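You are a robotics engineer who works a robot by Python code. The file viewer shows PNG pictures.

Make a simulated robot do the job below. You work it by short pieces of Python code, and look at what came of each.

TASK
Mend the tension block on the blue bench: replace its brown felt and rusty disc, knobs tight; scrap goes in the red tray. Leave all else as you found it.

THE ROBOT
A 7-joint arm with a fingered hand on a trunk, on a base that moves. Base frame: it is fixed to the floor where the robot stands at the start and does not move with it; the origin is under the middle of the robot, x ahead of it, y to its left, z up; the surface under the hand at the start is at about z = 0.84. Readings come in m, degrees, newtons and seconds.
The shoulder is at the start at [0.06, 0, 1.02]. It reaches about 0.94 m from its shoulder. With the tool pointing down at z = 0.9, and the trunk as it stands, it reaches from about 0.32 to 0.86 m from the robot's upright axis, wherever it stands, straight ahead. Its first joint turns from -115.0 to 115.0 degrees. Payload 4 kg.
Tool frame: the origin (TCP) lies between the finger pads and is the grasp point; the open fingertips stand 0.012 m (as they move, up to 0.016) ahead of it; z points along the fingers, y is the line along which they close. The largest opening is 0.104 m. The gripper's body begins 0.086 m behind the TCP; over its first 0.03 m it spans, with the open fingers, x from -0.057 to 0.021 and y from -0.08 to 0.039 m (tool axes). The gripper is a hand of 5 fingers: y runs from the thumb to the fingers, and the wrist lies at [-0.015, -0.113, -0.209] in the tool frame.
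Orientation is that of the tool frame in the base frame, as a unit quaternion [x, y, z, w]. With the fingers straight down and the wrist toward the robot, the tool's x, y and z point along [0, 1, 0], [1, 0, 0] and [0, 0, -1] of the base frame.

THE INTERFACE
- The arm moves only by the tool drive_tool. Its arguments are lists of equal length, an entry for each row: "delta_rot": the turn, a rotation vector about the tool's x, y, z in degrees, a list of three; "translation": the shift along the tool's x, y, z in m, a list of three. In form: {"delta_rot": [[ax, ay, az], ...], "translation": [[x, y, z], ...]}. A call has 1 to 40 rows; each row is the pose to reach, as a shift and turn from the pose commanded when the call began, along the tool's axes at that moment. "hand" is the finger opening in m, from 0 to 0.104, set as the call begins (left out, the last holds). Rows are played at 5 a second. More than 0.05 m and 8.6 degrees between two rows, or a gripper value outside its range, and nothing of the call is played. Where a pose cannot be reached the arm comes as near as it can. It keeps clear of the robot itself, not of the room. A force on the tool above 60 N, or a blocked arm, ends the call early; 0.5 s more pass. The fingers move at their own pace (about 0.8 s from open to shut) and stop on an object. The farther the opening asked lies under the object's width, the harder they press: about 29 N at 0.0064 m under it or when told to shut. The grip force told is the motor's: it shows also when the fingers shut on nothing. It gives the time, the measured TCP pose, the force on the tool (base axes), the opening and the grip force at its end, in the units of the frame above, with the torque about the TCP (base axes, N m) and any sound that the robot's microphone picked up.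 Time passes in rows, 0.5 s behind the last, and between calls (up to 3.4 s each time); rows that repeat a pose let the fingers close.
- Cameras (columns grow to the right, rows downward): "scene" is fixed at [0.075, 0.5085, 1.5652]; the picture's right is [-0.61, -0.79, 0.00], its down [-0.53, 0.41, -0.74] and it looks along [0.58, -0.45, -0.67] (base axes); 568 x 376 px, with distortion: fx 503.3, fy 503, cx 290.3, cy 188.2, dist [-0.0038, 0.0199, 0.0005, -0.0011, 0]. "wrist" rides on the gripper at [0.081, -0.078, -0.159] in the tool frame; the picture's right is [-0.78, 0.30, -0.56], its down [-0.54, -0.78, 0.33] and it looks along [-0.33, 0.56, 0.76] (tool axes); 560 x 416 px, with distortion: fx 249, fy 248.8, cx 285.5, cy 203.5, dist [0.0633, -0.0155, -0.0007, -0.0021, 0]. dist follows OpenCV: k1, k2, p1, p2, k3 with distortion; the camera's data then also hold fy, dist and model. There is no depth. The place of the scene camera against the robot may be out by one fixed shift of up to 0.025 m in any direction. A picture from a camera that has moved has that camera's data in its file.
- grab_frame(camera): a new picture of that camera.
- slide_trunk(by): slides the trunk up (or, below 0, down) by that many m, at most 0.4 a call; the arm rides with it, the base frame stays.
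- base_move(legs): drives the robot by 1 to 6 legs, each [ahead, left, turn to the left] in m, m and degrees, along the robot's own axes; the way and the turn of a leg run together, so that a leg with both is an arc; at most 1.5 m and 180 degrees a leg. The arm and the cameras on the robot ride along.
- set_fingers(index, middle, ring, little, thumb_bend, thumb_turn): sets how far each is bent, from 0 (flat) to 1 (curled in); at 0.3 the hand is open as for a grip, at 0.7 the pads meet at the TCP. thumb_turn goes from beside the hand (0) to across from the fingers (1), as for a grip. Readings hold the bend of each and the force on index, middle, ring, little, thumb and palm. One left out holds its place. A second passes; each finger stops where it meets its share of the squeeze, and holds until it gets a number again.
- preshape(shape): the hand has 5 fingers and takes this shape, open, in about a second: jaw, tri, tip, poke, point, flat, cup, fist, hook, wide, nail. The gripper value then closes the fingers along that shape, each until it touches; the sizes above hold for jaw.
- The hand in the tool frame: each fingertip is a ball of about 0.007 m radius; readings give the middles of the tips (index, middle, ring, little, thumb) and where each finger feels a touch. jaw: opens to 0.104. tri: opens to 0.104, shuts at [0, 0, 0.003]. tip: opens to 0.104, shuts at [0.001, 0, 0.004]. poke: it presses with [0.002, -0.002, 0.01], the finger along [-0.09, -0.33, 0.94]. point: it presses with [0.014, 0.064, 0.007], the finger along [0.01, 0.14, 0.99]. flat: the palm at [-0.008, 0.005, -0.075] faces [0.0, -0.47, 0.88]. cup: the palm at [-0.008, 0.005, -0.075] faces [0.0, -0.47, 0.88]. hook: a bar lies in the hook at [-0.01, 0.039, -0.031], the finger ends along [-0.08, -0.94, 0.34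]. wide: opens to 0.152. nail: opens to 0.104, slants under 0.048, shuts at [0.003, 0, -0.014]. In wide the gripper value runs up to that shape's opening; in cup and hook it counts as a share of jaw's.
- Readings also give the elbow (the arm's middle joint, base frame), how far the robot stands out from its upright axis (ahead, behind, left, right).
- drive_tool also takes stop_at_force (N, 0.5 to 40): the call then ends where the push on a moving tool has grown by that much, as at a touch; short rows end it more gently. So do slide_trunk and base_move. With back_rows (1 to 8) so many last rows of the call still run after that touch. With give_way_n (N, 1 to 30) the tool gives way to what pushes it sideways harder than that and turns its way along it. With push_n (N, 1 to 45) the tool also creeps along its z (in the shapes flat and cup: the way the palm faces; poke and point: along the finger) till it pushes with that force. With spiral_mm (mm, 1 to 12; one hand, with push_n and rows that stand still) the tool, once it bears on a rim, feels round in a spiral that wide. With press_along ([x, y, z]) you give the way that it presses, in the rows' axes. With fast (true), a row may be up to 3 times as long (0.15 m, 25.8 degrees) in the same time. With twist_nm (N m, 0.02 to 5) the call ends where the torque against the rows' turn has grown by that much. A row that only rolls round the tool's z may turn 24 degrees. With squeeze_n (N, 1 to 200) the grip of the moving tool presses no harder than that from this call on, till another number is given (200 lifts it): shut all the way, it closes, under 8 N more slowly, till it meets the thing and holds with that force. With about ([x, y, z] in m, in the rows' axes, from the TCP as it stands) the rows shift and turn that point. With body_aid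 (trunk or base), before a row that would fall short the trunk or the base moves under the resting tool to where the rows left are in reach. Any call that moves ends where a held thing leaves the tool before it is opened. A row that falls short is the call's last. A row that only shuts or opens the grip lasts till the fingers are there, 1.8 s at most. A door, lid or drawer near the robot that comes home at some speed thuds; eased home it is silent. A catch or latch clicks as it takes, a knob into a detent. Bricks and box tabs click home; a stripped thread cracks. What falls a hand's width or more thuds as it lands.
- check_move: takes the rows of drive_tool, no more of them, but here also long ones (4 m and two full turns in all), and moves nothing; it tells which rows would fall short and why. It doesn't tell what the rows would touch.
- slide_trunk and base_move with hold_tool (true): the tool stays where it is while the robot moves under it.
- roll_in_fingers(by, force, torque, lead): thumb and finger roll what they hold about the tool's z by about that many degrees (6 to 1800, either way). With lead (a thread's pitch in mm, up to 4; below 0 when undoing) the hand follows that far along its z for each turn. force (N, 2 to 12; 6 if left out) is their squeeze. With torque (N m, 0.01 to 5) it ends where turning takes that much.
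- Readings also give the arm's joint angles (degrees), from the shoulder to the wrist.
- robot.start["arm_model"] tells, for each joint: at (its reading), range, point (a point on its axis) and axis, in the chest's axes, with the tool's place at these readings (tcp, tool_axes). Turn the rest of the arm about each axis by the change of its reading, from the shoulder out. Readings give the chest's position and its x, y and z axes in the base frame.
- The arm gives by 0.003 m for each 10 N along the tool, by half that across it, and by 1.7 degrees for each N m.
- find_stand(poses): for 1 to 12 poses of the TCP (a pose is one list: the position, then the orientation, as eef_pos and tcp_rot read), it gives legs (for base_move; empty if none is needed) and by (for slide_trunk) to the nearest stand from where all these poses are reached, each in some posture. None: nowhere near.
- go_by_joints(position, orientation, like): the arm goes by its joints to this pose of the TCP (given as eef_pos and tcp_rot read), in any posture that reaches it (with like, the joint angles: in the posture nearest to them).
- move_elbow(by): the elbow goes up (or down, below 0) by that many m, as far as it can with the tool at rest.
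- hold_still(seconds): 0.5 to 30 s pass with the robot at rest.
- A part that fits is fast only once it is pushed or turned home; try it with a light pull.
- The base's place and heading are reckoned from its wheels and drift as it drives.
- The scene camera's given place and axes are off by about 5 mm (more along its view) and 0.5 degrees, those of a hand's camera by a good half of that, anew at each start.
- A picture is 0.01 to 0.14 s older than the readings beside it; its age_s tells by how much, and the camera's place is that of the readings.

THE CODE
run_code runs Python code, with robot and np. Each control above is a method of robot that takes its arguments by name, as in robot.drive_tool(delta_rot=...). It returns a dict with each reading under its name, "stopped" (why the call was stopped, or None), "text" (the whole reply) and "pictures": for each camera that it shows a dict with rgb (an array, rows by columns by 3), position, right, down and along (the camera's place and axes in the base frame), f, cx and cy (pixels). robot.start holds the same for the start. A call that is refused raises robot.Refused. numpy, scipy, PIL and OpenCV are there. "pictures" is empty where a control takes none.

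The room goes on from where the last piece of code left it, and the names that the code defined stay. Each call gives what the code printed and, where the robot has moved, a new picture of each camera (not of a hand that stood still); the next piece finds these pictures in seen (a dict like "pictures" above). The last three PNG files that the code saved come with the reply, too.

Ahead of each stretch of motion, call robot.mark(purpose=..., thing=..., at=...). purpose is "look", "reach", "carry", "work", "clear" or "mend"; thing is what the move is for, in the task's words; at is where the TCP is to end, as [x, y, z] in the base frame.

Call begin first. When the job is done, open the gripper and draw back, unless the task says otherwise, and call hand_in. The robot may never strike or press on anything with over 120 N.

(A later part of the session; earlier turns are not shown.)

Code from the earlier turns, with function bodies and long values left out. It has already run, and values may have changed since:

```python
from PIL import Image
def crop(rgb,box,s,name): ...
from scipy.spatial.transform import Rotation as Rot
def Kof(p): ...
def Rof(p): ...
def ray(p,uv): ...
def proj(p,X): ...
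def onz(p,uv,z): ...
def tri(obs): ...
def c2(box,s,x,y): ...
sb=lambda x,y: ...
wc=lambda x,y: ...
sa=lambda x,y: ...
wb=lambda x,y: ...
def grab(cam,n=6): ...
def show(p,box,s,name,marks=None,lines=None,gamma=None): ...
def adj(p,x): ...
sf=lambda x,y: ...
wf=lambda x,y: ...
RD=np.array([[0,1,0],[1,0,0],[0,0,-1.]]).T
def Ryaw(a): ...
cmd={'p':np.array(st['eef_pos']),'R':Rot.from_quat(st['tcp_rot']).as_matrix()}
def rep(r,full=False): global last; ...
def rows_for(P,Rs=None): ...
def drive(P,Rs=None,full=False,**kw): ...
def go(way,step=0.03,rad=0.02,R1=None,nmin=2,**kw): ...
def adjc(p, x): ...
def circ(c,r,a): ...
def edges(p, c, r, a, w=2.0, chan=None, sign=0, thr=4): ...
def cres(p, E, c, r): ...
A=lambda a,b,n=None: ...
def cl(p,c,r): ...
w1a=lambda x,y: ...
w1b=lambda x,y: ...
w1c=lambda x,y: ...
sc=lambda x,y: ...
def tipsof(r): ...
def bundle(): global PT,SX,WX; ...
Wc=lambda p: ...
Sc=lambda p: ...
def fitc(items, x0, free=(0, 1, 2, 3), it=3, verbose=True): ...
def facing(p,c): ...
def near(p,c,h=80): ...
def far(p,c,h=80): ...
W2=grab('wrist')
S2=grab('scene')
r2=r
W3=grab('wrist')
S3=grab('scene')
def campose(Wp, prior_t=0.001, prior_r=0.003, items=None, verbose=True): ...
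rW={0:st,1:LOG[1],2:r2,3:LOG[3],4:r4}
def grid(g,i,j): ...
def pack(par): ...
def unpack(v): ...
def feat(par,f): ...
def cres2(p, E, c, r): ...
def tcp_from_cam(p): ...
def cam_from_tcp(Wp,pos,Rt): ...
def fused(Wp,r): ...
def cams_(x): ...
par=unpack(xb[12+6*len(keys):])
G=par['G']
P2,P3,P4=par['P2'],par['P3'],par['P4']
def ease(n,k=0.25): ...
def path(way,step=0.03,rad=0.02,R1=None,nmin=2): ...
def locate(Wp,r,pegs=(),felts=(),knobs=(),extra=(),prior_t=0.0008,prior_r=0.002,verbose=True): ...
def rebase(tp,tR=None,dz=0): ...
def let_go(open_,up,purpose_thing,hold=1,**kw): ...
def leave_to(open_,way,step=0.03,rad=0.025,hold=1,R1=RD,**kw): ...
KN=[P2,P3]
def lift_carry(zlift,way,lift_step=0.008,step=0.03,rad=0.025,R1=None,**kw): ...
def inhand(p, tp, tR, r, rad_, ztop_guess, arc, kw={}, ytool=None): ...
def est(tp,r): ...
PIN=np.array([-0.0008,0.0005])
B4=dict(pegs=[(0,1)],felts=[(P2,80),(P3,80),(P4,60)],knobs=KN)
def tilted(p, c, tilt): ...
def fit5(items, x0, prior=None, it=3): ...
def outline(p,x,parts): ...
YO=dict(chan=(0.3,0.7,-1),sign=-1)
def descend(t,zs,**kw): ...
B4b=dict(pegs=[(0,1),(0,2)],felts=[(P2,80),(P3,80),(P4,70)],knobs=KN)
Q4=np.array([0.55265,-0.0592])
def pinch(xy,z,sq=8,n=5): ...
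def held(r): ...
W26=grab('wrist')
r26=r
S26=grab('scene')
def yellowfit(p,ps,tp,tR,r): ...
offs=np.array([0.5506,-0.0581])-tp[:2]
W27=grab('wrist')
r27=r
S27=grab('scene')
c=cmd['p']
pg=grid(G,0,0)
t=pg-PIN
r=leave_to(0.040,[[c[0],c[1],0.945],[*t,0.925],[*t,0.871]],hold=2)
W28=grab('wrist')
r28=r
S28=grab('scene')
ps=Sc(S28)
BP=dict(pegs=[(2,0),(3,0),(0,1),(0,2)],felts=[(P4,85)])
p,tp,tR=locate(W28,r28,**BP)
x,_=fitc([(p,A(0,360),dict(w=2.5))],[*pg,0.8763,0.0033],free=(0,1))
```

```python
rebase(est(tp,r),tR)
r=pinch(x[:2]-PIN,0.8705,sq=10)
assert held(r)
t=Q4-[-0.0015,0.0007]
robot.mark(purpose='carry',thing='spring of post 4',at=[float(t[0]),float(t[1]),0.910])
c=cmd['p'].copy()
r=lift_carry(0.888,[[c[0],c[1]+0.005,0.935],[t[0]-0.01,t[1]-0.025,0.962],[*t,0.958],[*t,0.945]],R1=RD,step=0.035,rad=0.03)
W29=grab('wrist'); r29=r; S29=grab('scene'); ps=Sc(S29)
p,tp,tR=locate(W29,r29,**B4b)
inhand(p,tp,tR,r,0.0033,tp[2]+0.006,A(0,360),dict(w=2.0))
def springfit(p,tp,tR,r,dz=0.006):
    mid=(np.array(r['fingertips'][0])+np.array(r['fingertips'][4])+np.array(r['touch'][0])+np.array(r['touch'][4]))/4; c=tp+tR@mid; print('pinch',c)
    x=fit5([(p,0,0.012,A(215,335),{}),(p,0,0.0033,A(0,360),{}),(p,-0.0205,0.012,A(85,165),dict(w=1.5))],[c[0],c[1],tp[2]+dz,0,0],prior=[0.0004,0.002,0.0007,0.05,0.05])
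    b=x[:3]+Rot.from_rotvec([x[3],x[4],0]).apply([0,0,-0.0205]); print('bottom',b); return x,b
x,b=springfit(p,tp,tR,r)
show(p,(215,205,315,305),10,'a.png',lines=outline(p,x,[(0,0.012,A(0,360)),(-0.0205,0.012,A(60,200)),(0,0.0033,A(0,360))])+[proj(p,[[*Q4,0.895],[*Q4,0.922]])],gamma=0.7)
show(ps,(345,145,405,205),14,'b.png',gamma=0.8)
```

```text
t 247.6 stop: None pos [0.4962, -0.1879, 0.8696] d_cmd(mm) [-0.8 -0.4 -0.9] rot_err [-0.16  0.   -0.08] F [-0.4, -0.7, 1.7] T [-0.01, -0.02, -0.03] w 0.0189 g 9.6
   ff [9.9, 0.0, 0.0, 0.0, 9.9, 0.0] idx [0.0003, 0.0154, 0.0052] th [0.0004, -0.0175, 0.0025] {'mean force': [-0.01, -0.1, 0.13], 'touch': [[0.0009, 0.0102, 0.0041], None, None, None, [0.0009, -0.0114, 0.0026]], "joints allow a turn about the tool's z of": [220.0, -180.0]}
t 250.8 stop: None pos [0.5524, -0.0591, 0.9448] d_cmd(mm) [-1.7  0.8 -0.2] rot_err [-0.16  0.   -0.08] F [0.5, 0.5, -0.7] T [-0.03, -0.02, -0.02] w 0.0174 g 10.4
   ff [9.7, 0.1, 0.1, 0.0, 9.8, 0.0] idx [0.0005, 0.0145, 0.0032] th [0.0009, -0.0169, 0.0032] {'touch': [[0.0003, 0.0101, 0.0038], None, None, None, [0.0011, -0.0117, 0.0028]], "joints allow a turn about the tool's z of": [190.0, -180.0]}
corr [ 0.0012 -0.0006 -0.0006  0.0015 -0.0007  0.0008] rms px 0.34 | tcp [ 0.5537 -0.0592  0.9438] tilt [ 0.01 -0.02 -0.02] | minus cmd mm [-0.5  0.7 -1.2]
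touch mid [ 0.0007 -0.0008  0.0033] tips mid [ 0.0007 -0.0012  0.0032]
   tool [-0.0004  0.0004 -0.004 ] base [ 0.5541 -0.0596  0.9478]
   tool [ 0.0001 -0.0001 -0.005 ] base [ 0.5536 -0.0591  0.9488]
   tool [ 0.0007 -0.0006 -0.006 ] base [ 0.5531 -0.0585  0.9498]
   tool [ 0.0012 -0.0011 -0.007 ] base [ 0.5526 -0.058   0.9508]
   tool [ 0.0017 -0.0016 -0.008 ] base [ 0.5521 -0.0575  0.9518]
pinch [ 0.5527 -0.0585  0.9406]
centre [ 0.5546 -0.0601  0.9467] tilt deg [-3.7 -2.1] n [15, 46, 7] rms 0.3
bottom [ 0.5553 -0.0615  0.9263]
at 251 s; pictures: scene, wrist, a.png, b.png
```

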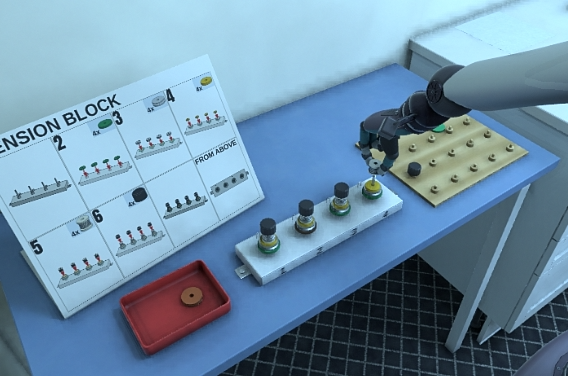

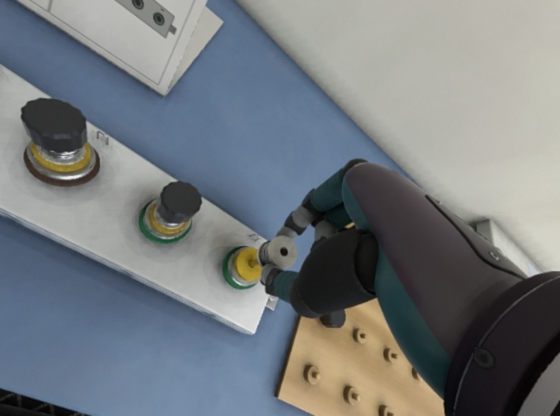

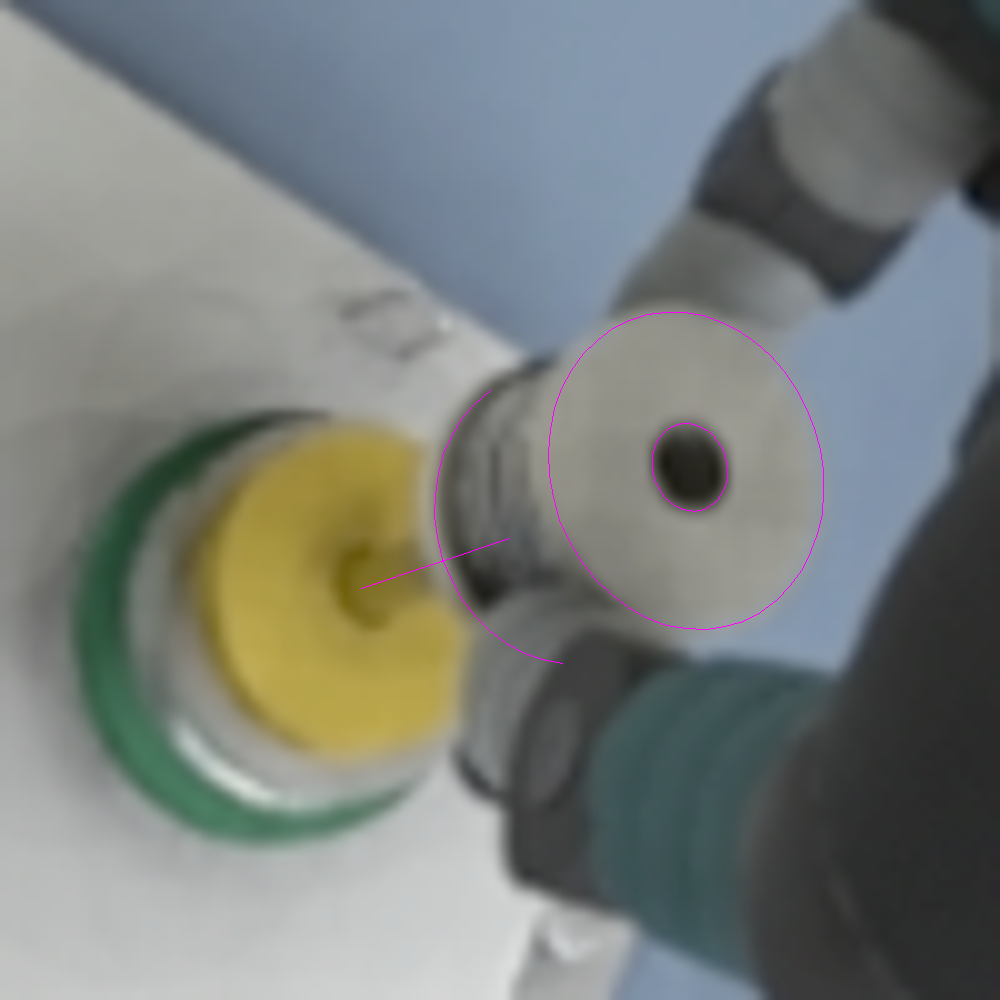

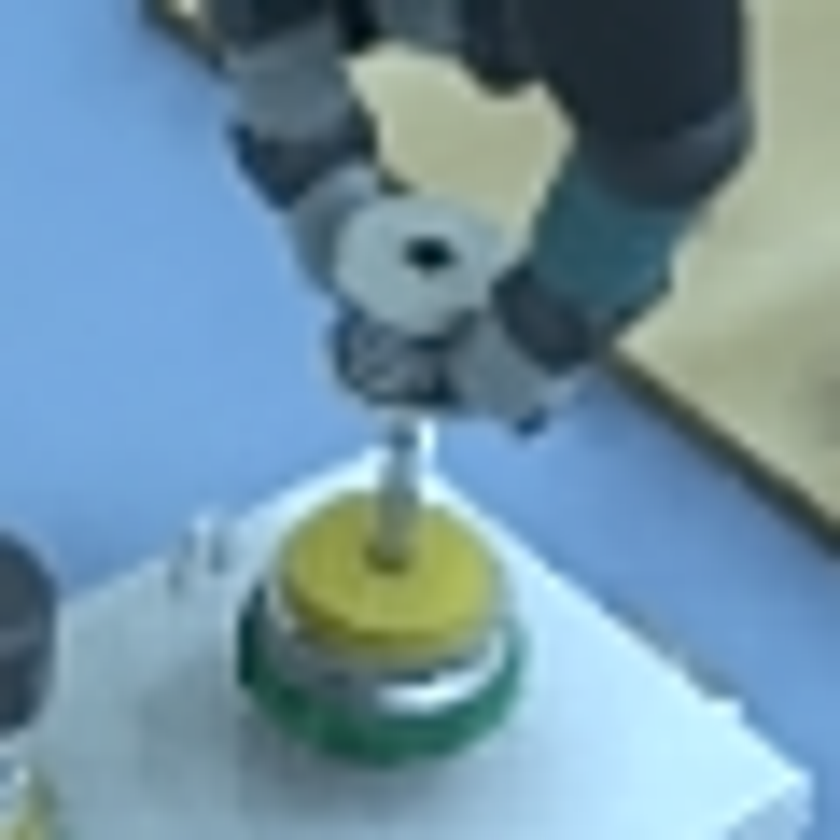

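```python
xb_,_=fitc([(p,A(112,170,12),dict(w=2.0,chan=(0,0,1),sign=-1))],[0.5529,-0.0583,0.9500-0.0205,0.012],free=(0,1))
top=np.array([0.5529,-0.0583]); d=xb_[:2]-top; print('bottom minus top mm',d*1e3)
show(p,(215,205,315,305),10,'a.png',lines=[cl(p,[*top,0.950],0.012),proj(p,circ([*top,0.9295],0.012,A(60,200)))],gamma=0.7)
if np.linalg.norm(d)<0.0012:
    offs=(top+0.5*d)-tp[:2]; rebase(est(tp,r),tR); t=Q4-offs
    r=descend(t,[0.942,0.939,0.937,0.935,0.933,0.930,0.926,0.922,0.918,0.914,0.911,0.9095],stop_at_force=4)
    W30=grab('wrist'); r30=r; S30=grab('scene'); ps=Sc(S30)
    p,tp,tR=locate(W30,r30,**B4)
    show(p,(215,205,315,305),9,'b.png',lines=[cl(p,[*Q4,0.9157],0.012)],gamma=0.7)
    show(ps,(345,145,405,205),14,'c.png',gamma=0.8)
```

```text
[ 0.5513 -0.0595  0.9295  0.012 ] n [10] rms 0.29
bottom minus top mm [-1.5876 -1.2184]
at 251 s; pictures: a.png
```

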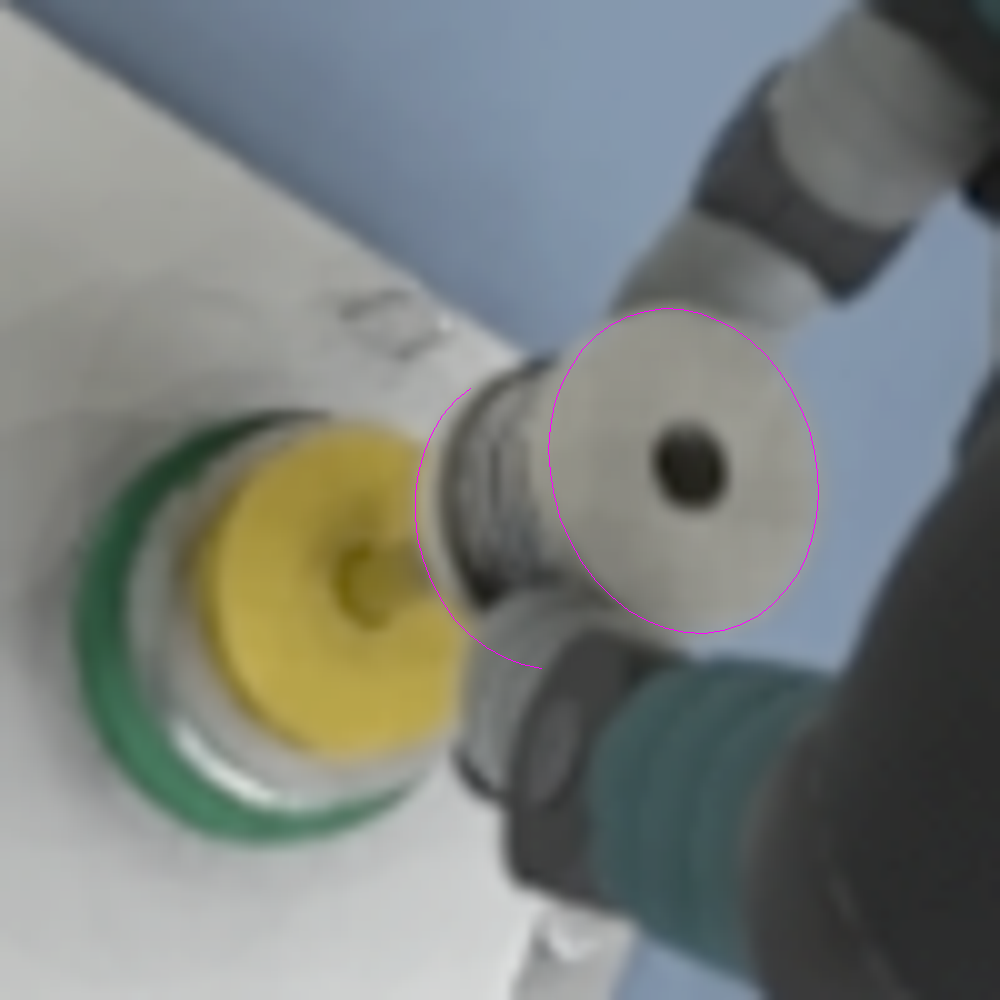

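```python
offs=np.array([0.5528,-0.0585])-tp[:2]; rebase(est(tp,r),tR); t=Q4-offs
r=descend(t,[0.942,0.939,0.937,0.935,0.933,0.930,0.926,0.922,0.918,0.914,0.911,0.9095],stop_at_force=4)
W30=grab('wrist'); r30=r; S30=grab('scene'); ps=Sc(S30)
p,tp,tR=locate(W30,r30,**B4)
show(p,(215,205,315,305),9,'b.png',lines=[cl(p,[*Q4,0.9157],0.012)],gamma=0.7)
show(ps,(345,145,405,205),14,'c.png',gamma=0.8)
```

```text
t 253.6 stop: None pos [0.5533, -0.0607, 0.9116] d_cmd(mm) [-0.2 -0.8  2.1] rot_err [-0.16  0.   -0.08] F [1.4, -0.7, -0.1] T [-0.02, 0.02, 0.0] w 0.0176 g 9.8
   ff [10.4, 0.0, 0.0, 0.0, 9.6, 0.0] idx [0.0005, 0.0145, 0.0032] th [-0.0005, -0.0172, 0.0028] {'touch': [[-0.0002, 0.0104, 0.0034], None, None, None, [0.0011, -0.0117, 0.0026]], "joints allow a turn about the tool's z of": [200.0, -190.0]}
corr [ 0.0001  0.0001 -0.0014  0.0013 -0.0004  0.0008] rms px 0.34 | tcp [ 0.5535 -0.0601  0.9099] tilt [ 0.03 -0.04 -0.  ] | minus cmd mm [ 0.  -0.2  0.4]
at 254 s; pictures: scene, wrist, b.png, c.png
```

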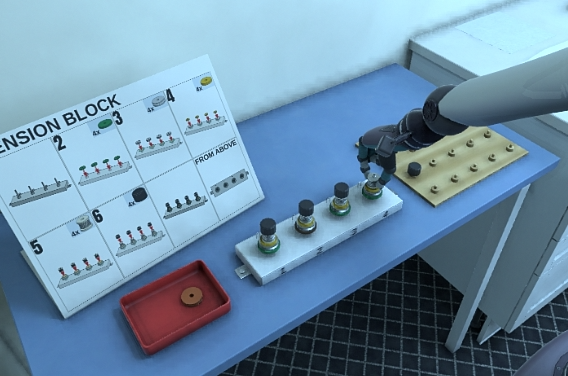

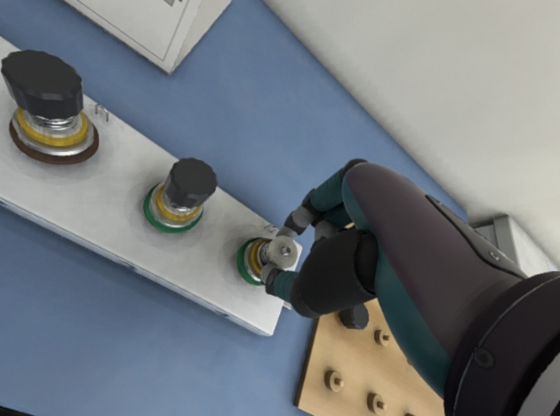

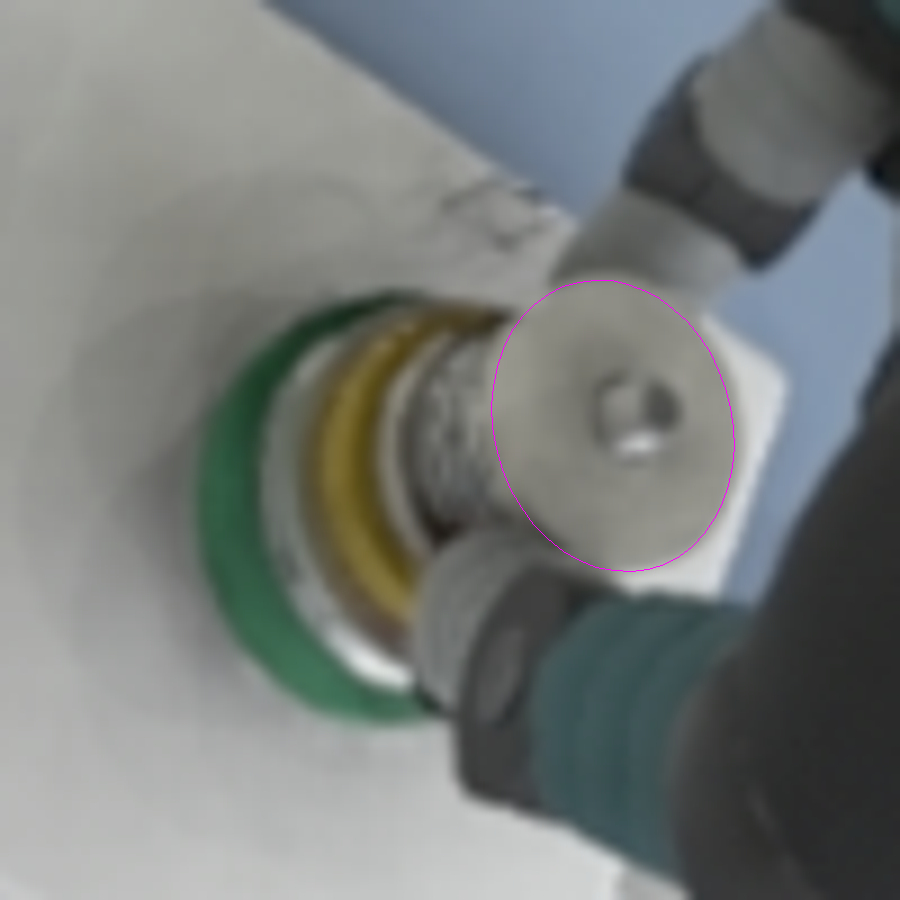

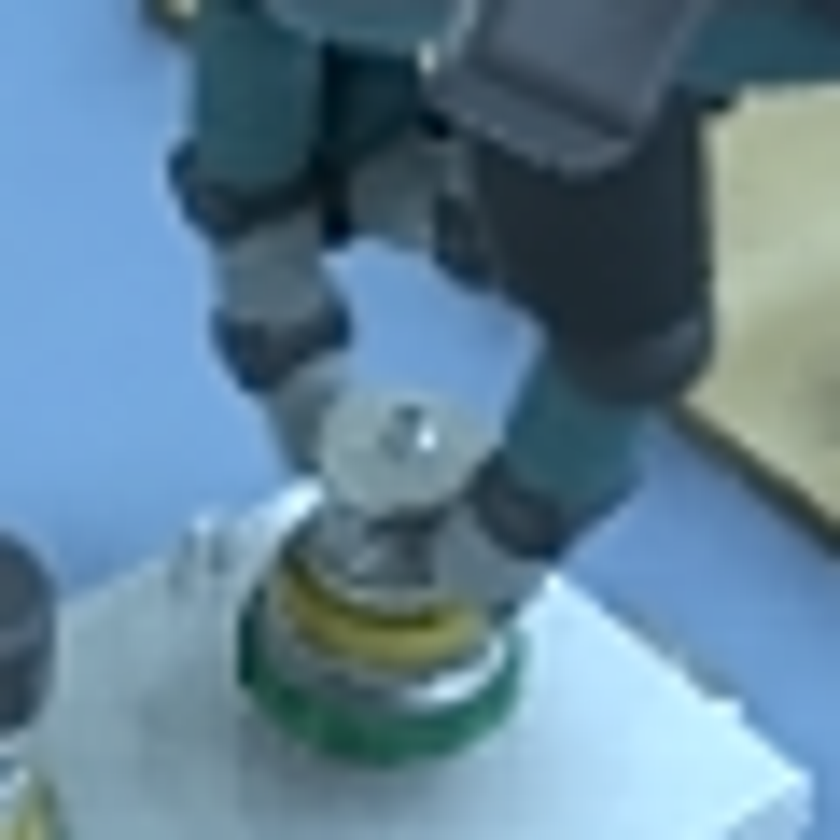

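```python
rebase(est(tp,r),tR); c=cmd['p']; pg=grid(G,1,0); t=pg-PIN+[0.0005,0.0005]
robot.mark(purpose='reach',thing='knob of post 4',at=[float(t[0]),float(t[1]),0.8675])
r=leave_to(0.040,[[c[0],c[1],0.942],[*t,0.922],[*t,0.868]],hold=2)
W31=grab('wrist'); r31=r; S31=grab('scene'); ps=Sc(S31)
BK=dict(pegs=[(0,0),(0,1),(2,0),(3,0),(0,2)],felts=[(P4,85)])
p,tp,tR=locate(W31,r31,**BK)
x,_=fitc([(p,far(p,pg,85),dict(w=2.5))],[*pg,0.8710,par['rk']],free=(0,1)); print('pinch off mm',(tp[:2]+PIN-x[:2])*1e3,pg)
xs_,_=fitc([(p,far(p,P4,100),dict(w=2.5))],[*Q4,0.9157,0.012],free=(2,))
show(p,(215,205,315,305),9,'a.png',lines=[cl(p,x[:3],0.0133)],gamma=0.7)
show(p,(20,55,150,185),7,'b.png')
```

```text
t 257.4 stop: None pos [0.5573, -0.1898, 0.8682] d_cmd(mm) [-1.7  0.8  0.2] rot_err [-0.16 -0.   -0.08] F [0.0, 0.1, 0.4] T [0.0, -0.01, 0.04] w 0.0394 g 0.0
   ff [0.0, 0.0, 0.1, 0.0, 0.1, 0.1] idx [-0.0003, 0.0267, 0.0041] th [0.0004, -0.0271, 0.0033] {"joints allow a turn about the tool's z of": [200.0, -170.0]}
corr [ 0.0014 -0.0014 -0.0001  0.0061  0.0029 -0.0012] rms px 0.39 | tcp [ 0.5591 -0.1913  0.868 ] tilt [ 0.27  0.14 -0.15] | minus cmd mm [ 0.1 -0.8  0. ]
[ 0.5584 -0.1916  0.871   0.0134] n [22] rms 0.21
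pinch off mm [-0.1674  0.8104] [ 0.5577 -0.1906]
[ 0.5526 -0.0592  0.9163  0.012 ] n [24] rms 0.48
at 257 s; pictures: scene, wrist, a.png, b.png
```

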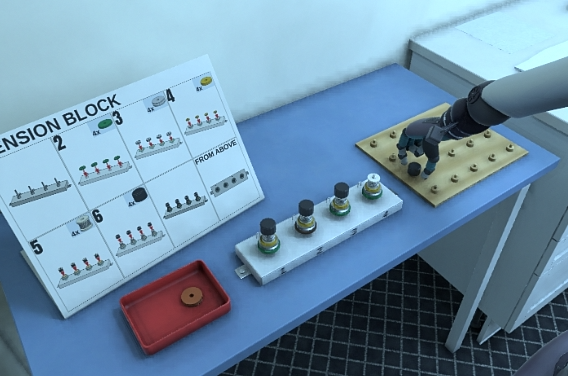

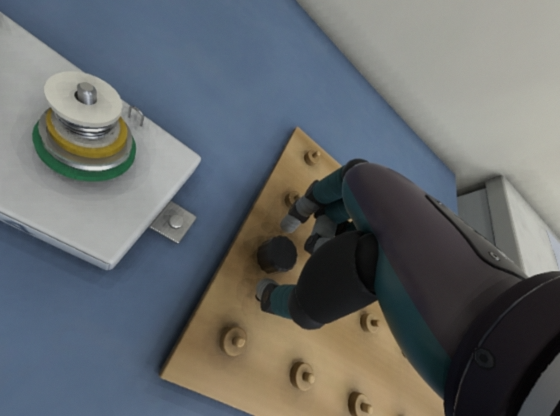

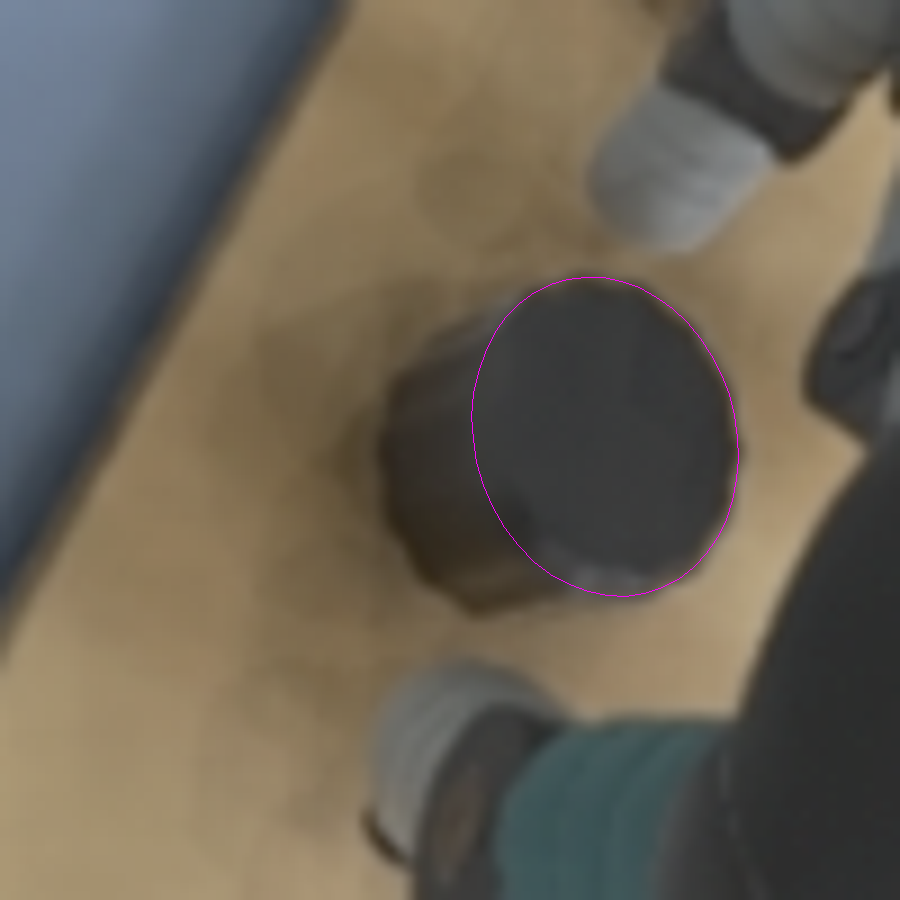

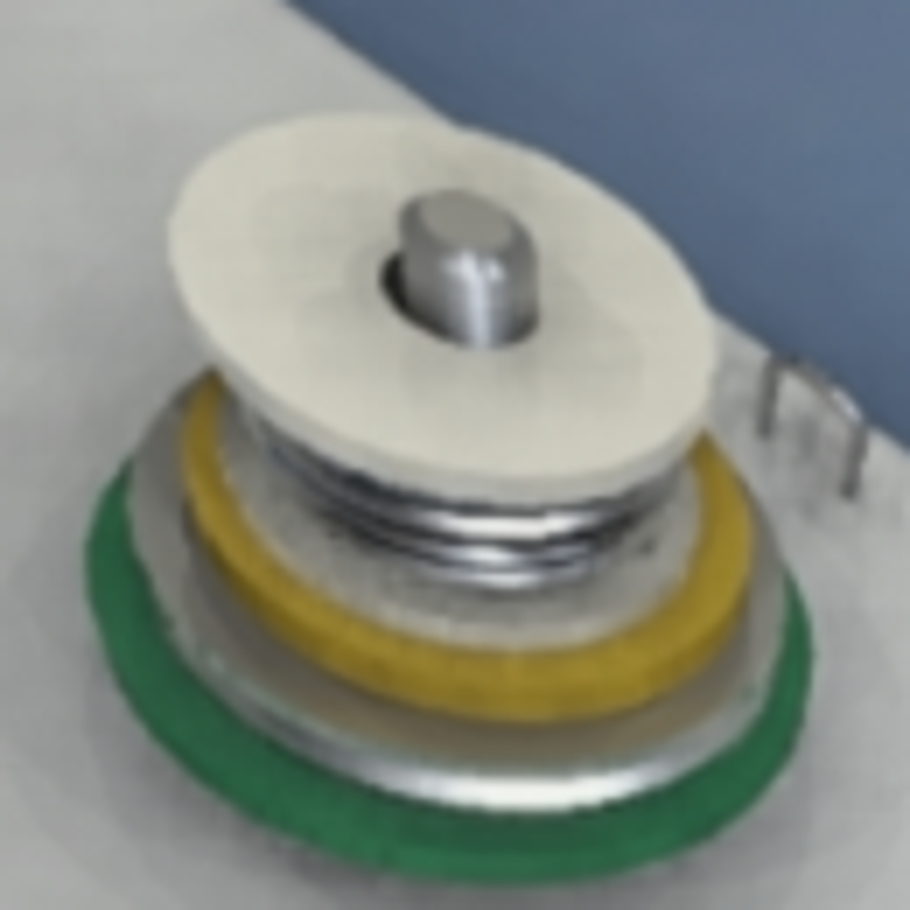

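```python
rebase(est(tp,r),tR); 
r=pinch(x[:2]-PIN,0.8673,sq=10)
assert held(r)
t=Q4-[-0.0012,0.0007]
robot.mark(purpose='carry',thing='knob of post 4',at=[float(t[0]),float(t[1]),0.932])
c=cmd['p'].copy()
r=lift_carry(0.884,[[c[0],c[1]+0.005,0.935],[t[0],t[1]-0.025,0.96],[*t,0.955],[*t,0.942]],R1=RD,step=0.035,rad=0.03)
W32=grab('wrist'); r32=r; S32=grab('scene'); ps=Sc(S32)
B4c=dict(pegs=[(0,0),(0,1),(1,1),(0,2)],felts=[(P2,80),(P3,80)],knobs=KN)
p,tp,tR=locate(W32,r32,**B4c)
p,tp,tR=locate(W32,r32,**B4b)
inhand(p,tp,tR,r,par['rk'],tp[2]+0.0037,far(p,tp,55),dict(w=2.0))
inhand(p,tp,tR,r,0.013,tp[2]-0.0115,A(75,160),dict(w=2.0))
show(p,(215,205,315,305),10,'a.png',lines=[proj(p,[[*Q4,0.895],[*Q4,0.922]]),cl(p,[*Q4,0.9157],0.012)],gamma=0.7)
show(ps,(345,145,405,205),14,'b.png',gamma=0.8)
```

```text
t 259.0 stop: None pos [0.5589, -0.192, 0.8662] d_cmd(mm) [-0.3  0.1 -1.1] rot_err [-0.57 -0.08  0.32] F [0.3, -0.1, -0.3] T [-0.01, -0.02, 0.03] w 0.0203 g 9.8
   ff [9.0, 0.0, 0.0, 0.1, 8.7, 0.1] idx [-0.0006, 0.015, 0.0043] th [0.0005, -0.0199, 0.003] {'mean force': [0.2, -0.05, 0.51], 'touch': [[0.0011, 0.0107, 0.0051], None, None, None, [0.0, -0.0147, 0.0039]], "joints allow a turn about the tool's z of": [200.0, -170.0]}
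t 262.0 stop: None pos [0.5518, -0.0596, 0.9414] d_cmd(mm) [-2.   0.3 -0.6] rot_err [-0.65  0.    0.32] F [0.0, 0.1, -0.4] T [0.02, -0.02, 0.03] w 0.0202 g 10.4
   ff [8.8, 0.1, 0.1, 0.1, 8.8, 0.1] idx [-0.0006, 0.015, 0.0043] th [0.0005, -0.0199, 0.003] {'touch': [[-0.0006, 0.0117, 0.004], None, None, None, [0.0006, -0.0152, 0.003]], "joints allow a turn about the tool's z of": [190.0, -180.0]}
corr [ 0.0003  0.0004 -0.0005  0.0021  0.     -0.0002] rms px 0.25 | tcp [ 0.5524 -0.0586  0.94  ] tilt [-0.46 -0.01  0.34] | minus cmd mm [-1.4  1.3 -2. ]
corr [ 0.0004  0.0005 -0.0006  0.0016 -0.0003  0.0009] rms px 0.33 | tcp [ 0.5526 -0.0586  0.94  ] tilt [-0.49 -0.02  0.4 ] | minus cmd mm [-1.2  1.3 -2. ]
touch mid [ 0.     -0.0017  0.0035] tips mid [-0.     -0.0025  0.0037]
   tool [-0.0007  0.0004 -0.0017] base [ 0.5531 -0.0592  0.9417]
   tool [-0.0001 -0.0001 -0.0027] base [ 0.5525 -0.0586  0.9427]
   tool [ 0.0005 -0.0006 -0.0037] base [ 0.552  -0.058   0.9437]
   tool [ 0.0011 -0.0012 -0.0047] base [ 0.5514 -0.0574  0.9447]
   tool [ 0.0018 -0.0017 -0.0057] base [ 0.5509 -0.0568  0.9457]
touch mid [ 0.     -0.0017  0.0035] tips mid [-0.     -0.0025  0.0037]
   tool [ 0.0008 -0.0006  0.0135] base [ 0.552  -0.0579  0.9265]
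   tool [ 0.0012 -0.001   0.0125] base [ 0.5516 -0.0575  0.9275]
   tool [ 0.0016 -0.0015  0.0115] base [ 0.5512 -0.0571  0.9285]
   tool [ 0.002  -0.0019  0.0105] base [ 0.5507 -0.0567  0.9295]
   tool [ 0.0023 -0.0023  0.0095] base [ 0.5503 -0.0563  0.9305]
at 262 s; pictures: scene, wrist, a.png, b.png
```

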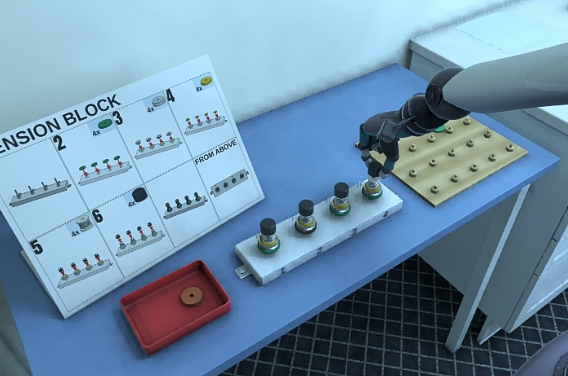

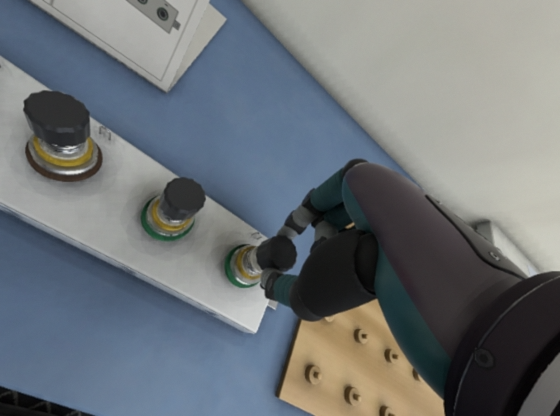

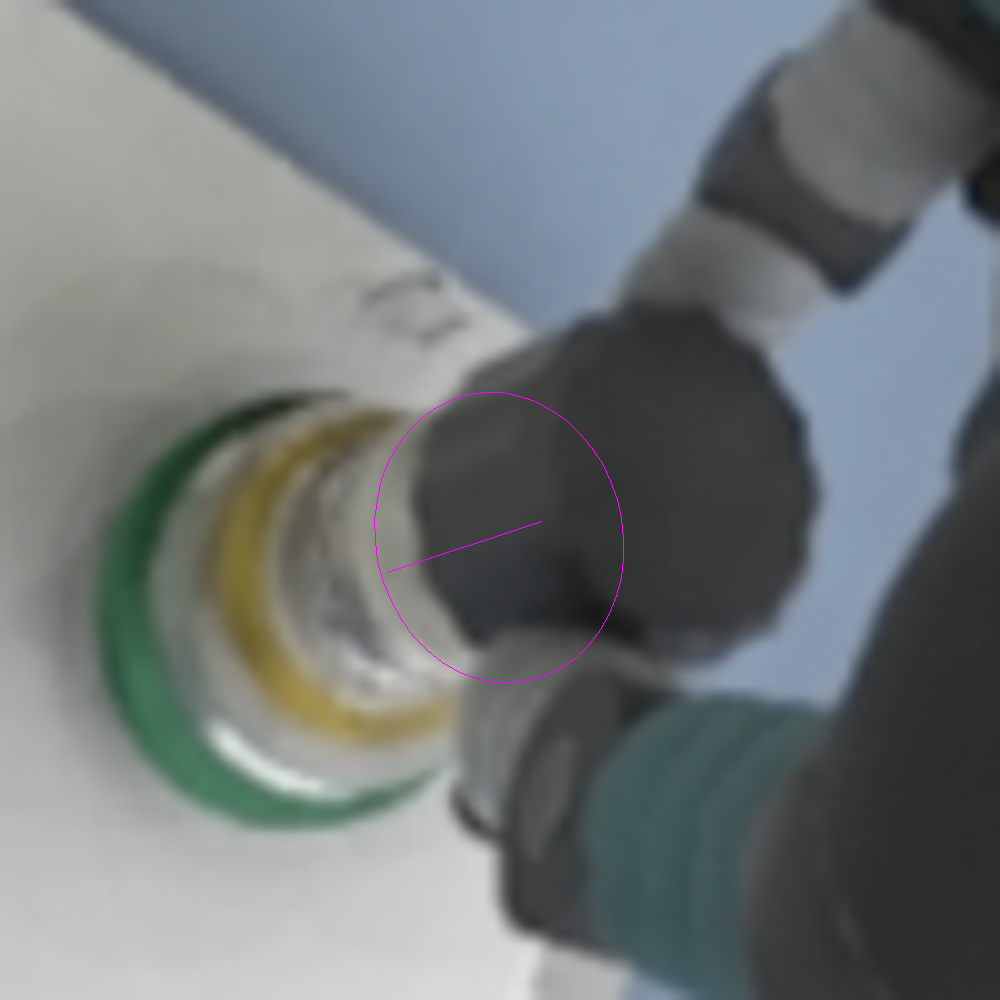

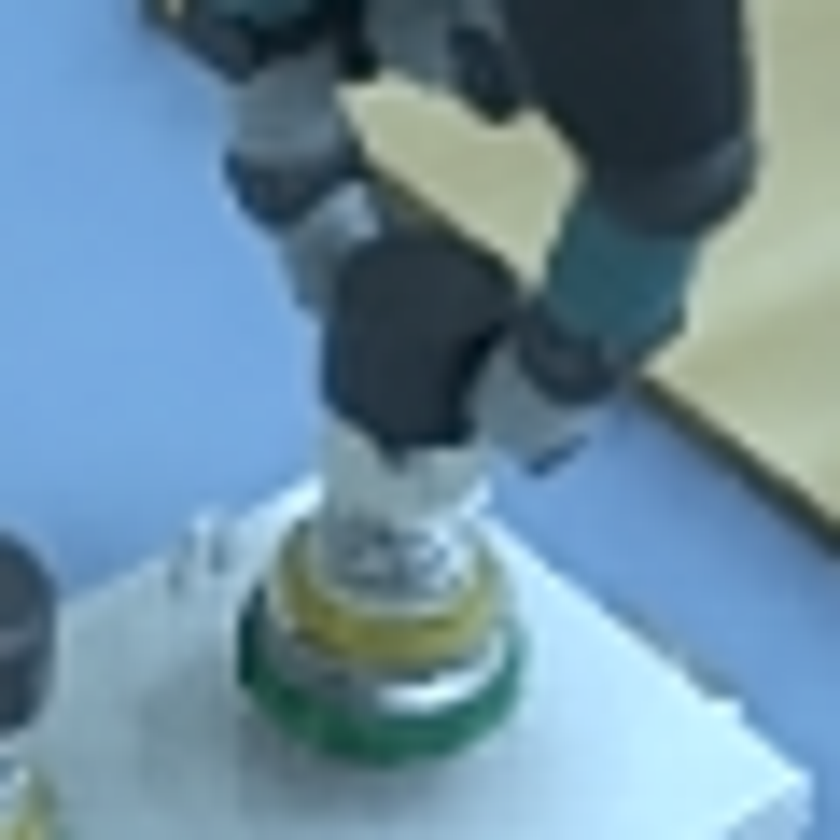

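```python
offs=np.array([0.5512,-0.0573])-tp[:2]; rebase(est(tp,r),tR); t=Q4-offs
r=descend(t,[0.938,0.936,0.9345,0.933,0.932,0.931,0.930],stop_at_force=4)
W33=grab('wrist'); r33=r; S33=grab('scene'); ps=Sc(S33)
p,tp,tR=locate(W33,r33,**B4c)
xk,_=fitc([(p,far(p,Q4,55),{})],[*Q4,tp[2]+0.0045,par['rk']],free=(2,))
xk,_=fitc([(p,far(p,Q4,55),{})],[*Q4,tp[2]+0.0045,par['rk']],free=(0,1))
xk,_=fitc([(ps,near(ps,Q4,25),{})],[*Q4,tp[2]-0.0115,0.0131],free=(2,))
show(p,(215,205,315,305),10,'a.png',gamma=0.7)
show(ps,(345,145,405,205),14,'b.png',gamma=0.8)
```

```text
t 263.8 stop: None pos [0.5541, -0.0614, 0.9306] d_cmd(mm) [ 0.  -0.9  0.6] rot_err [-0.16 -0.16 -0.16] F [0.8, -1.2, -0.9] T [0.01, -0.01, 0.0] w 0.0198 g 9.5
   ff [9.5, 0.1, 0.0, 0.0, 8.8, 0.0] idx [-0.0006, 0.015, 0.0043] th [0.0005, -0.0199, 0.003] {'touch': [[-0.0001, 0.0117, 0.0039], None, None, None, [-0.0014, -0.0145, 0.0026]], "joints allow a turn about the tool's z of": [190.0, -180.0]}
corr [ 0.0001 -0.0002 -0.0006  0.0011 -0.0007 -0.0005] rms px 0.28 | tcp [ 0.5544 -0.0608  0.9294] tilt [-0.08 -0.19 -0.17] | minus cmd mm [ 0.4 -0.4 -0.6]
[ 0.5526 -0.0592  0.9354  0.0134] n [14] rms 0.21
[ 0.5536 -0.06    0.9339  0.0134] n [14] rms 0.21
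[ 0.5526 -0.0592  0.9165  0.0131] n [7] rms 0.13
at 264 s; pictures: scene, wrist, a.png, b.png
```

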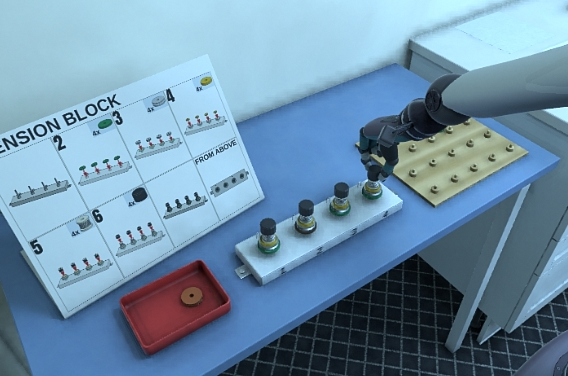

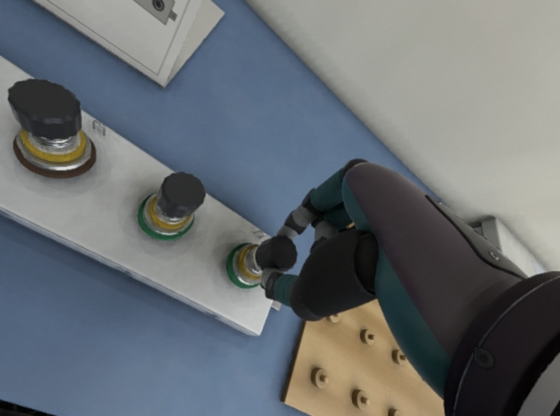

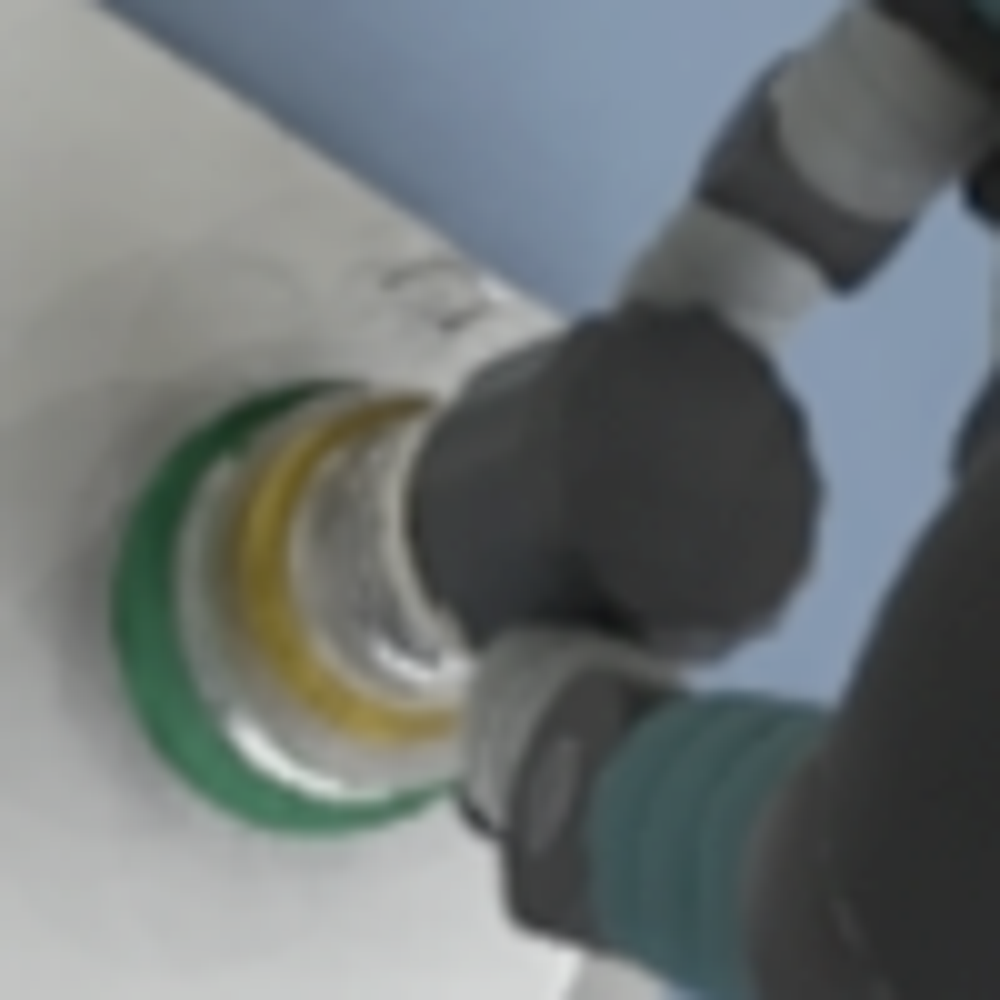

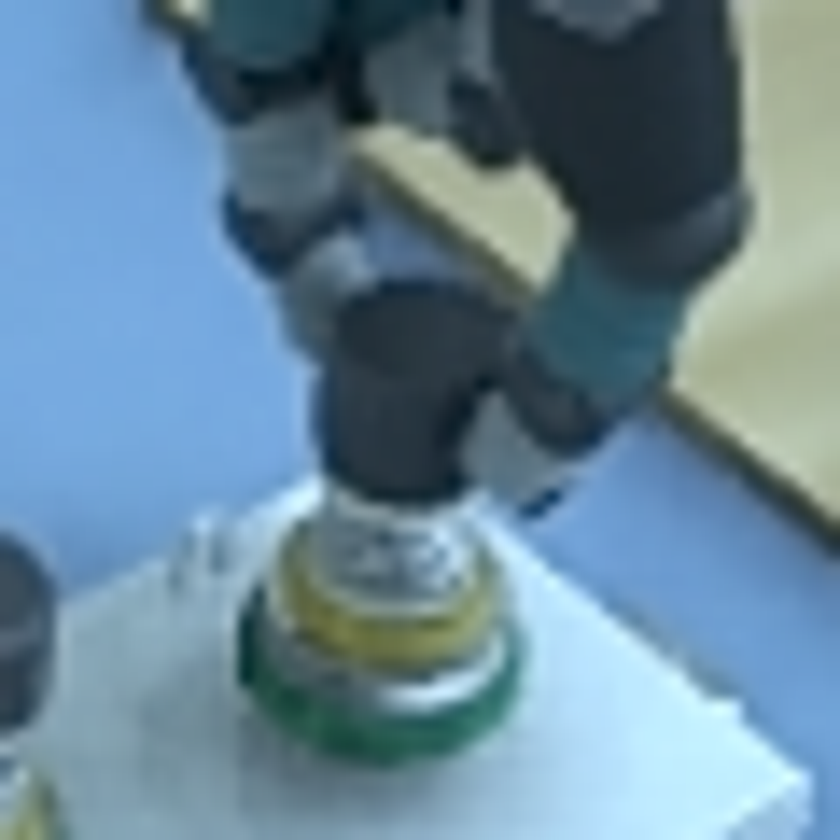

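```python
for n,Sx in(('seated',S2),('2 turns',S3),('now',S33)):
    q=Sc(Sx); print(n); fitc([(q,near(q,Q4,30)-0.35,{})],[*Q4,0.917,0.0131],free=(2,)); fitc([(q,far(q,Q4,25),{})],[*Q4,0.933,0.0131],free=(2,))
for n,Wx,rx in(('seated',W2,r2),('2 turns',W3,rW[3]),('now',W33,r33)):
    q,tq,_=locate(Wx,rx,**{**B4c,'pegs':[(0,0),(0,1),(1,1)]},verbose=False); print(n,tq)
    fitc([(q,far(q,Q4,55),{})],[*Q4,0.933,par['rk']],free=(2,)); fitc([(q,A(85,160),{})],[*Q4,0.918,0.0131],free=(2,))
ims=[Image.fromarray(Sx['rgb']).crop((358,158,392,205)).resize((34*12,47*12),Image.BICUBIC) for Sx in(S2,S3,S33)]
im=Image.new('RGB',(34*12*3,47*12)); [im.paste(q,(i*34*12,0)) for i,q in enumerate(ims)]; im.save('a.png')
```

```text
seated
[ 0.5526 -0.0592  0.9157  0.0131] n [8] rms 0.11
[ 0.5526 -0.0592  0.9321  0.0131] n [7] rms 0.1
2 turns
[ 0.5526 -0.0592  0.9175  0.0131] n [8] rms 0.12
[ 0.5526 -0.0592  0.9339  0.0131] n [7] rms 0.09
now
[ 0.5526 -0.0592  0.9166  0.0131] n [8] rms 0.11
[ 0.5526 -0.0592  0.9357  0.0131] n [7] rms 0.12
seated [ 0.5525 -0.0582  0.9258]
[ 0.5526 -0.0592  0.9311  0.0134] n [14] rms 0.22
[ 0.5526 -0.0592  0.9151  0.0131] n [10] rms 0.4
2 turns [ 0.5529 -0.0601  0.928 ]
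[ 0.5526 -0.0592  0.9332  0.0134] n [14] rms 0.29
[ 0.5526 -0.0592  0.9173  0.0131] n [10] rms 0.24
now [ 0.5544 -0.0608  0.9294]
[ 0.5526 -0.0592  0.9354  0.0134] n [14] rms 0.2
[ 0.5526 -0.0592  0.9174  0.0131] n [10] rms 0.4
at 264 s; pictures: a.png
```

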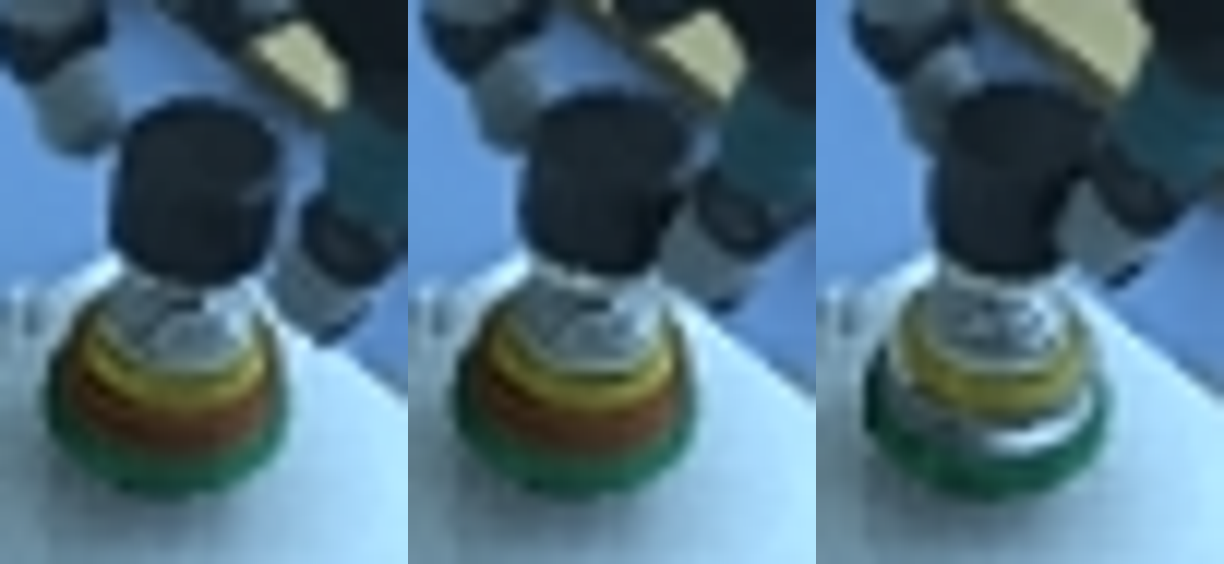

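```python
def enh(p,box,s,lo,hi,lines=None):
    a=np.clip((p['f32']-lo)/(hi-lo),0,1)*255; q=dict(p); q['rgb']=a.astype(np.uint8); show(q,box,s,'/tmp/t.png',lines=lines); return Image.open('/tmp/t.png').copy()
def side(ims,name):
    im=Image.new('RGB',(sum(q.width for q in ims),max(q.height for q in ims))); x0=0
    for q in ims: im.paste(q,(x0,0)); x0+=q.width
    im.save(name)
W33=grab('wrist',16); S33=grab('scene',12)
side([enh(q,(250,228,305,280),10,25,95) for q in(W3,W31,W33)],'a.png')
side([enh(q,(360,160,390,190),18,20,110) for q in(S2,S3,S33)],'b.png')
```

```text
at 264 s; pictures: a.png, t.png, b.png
```

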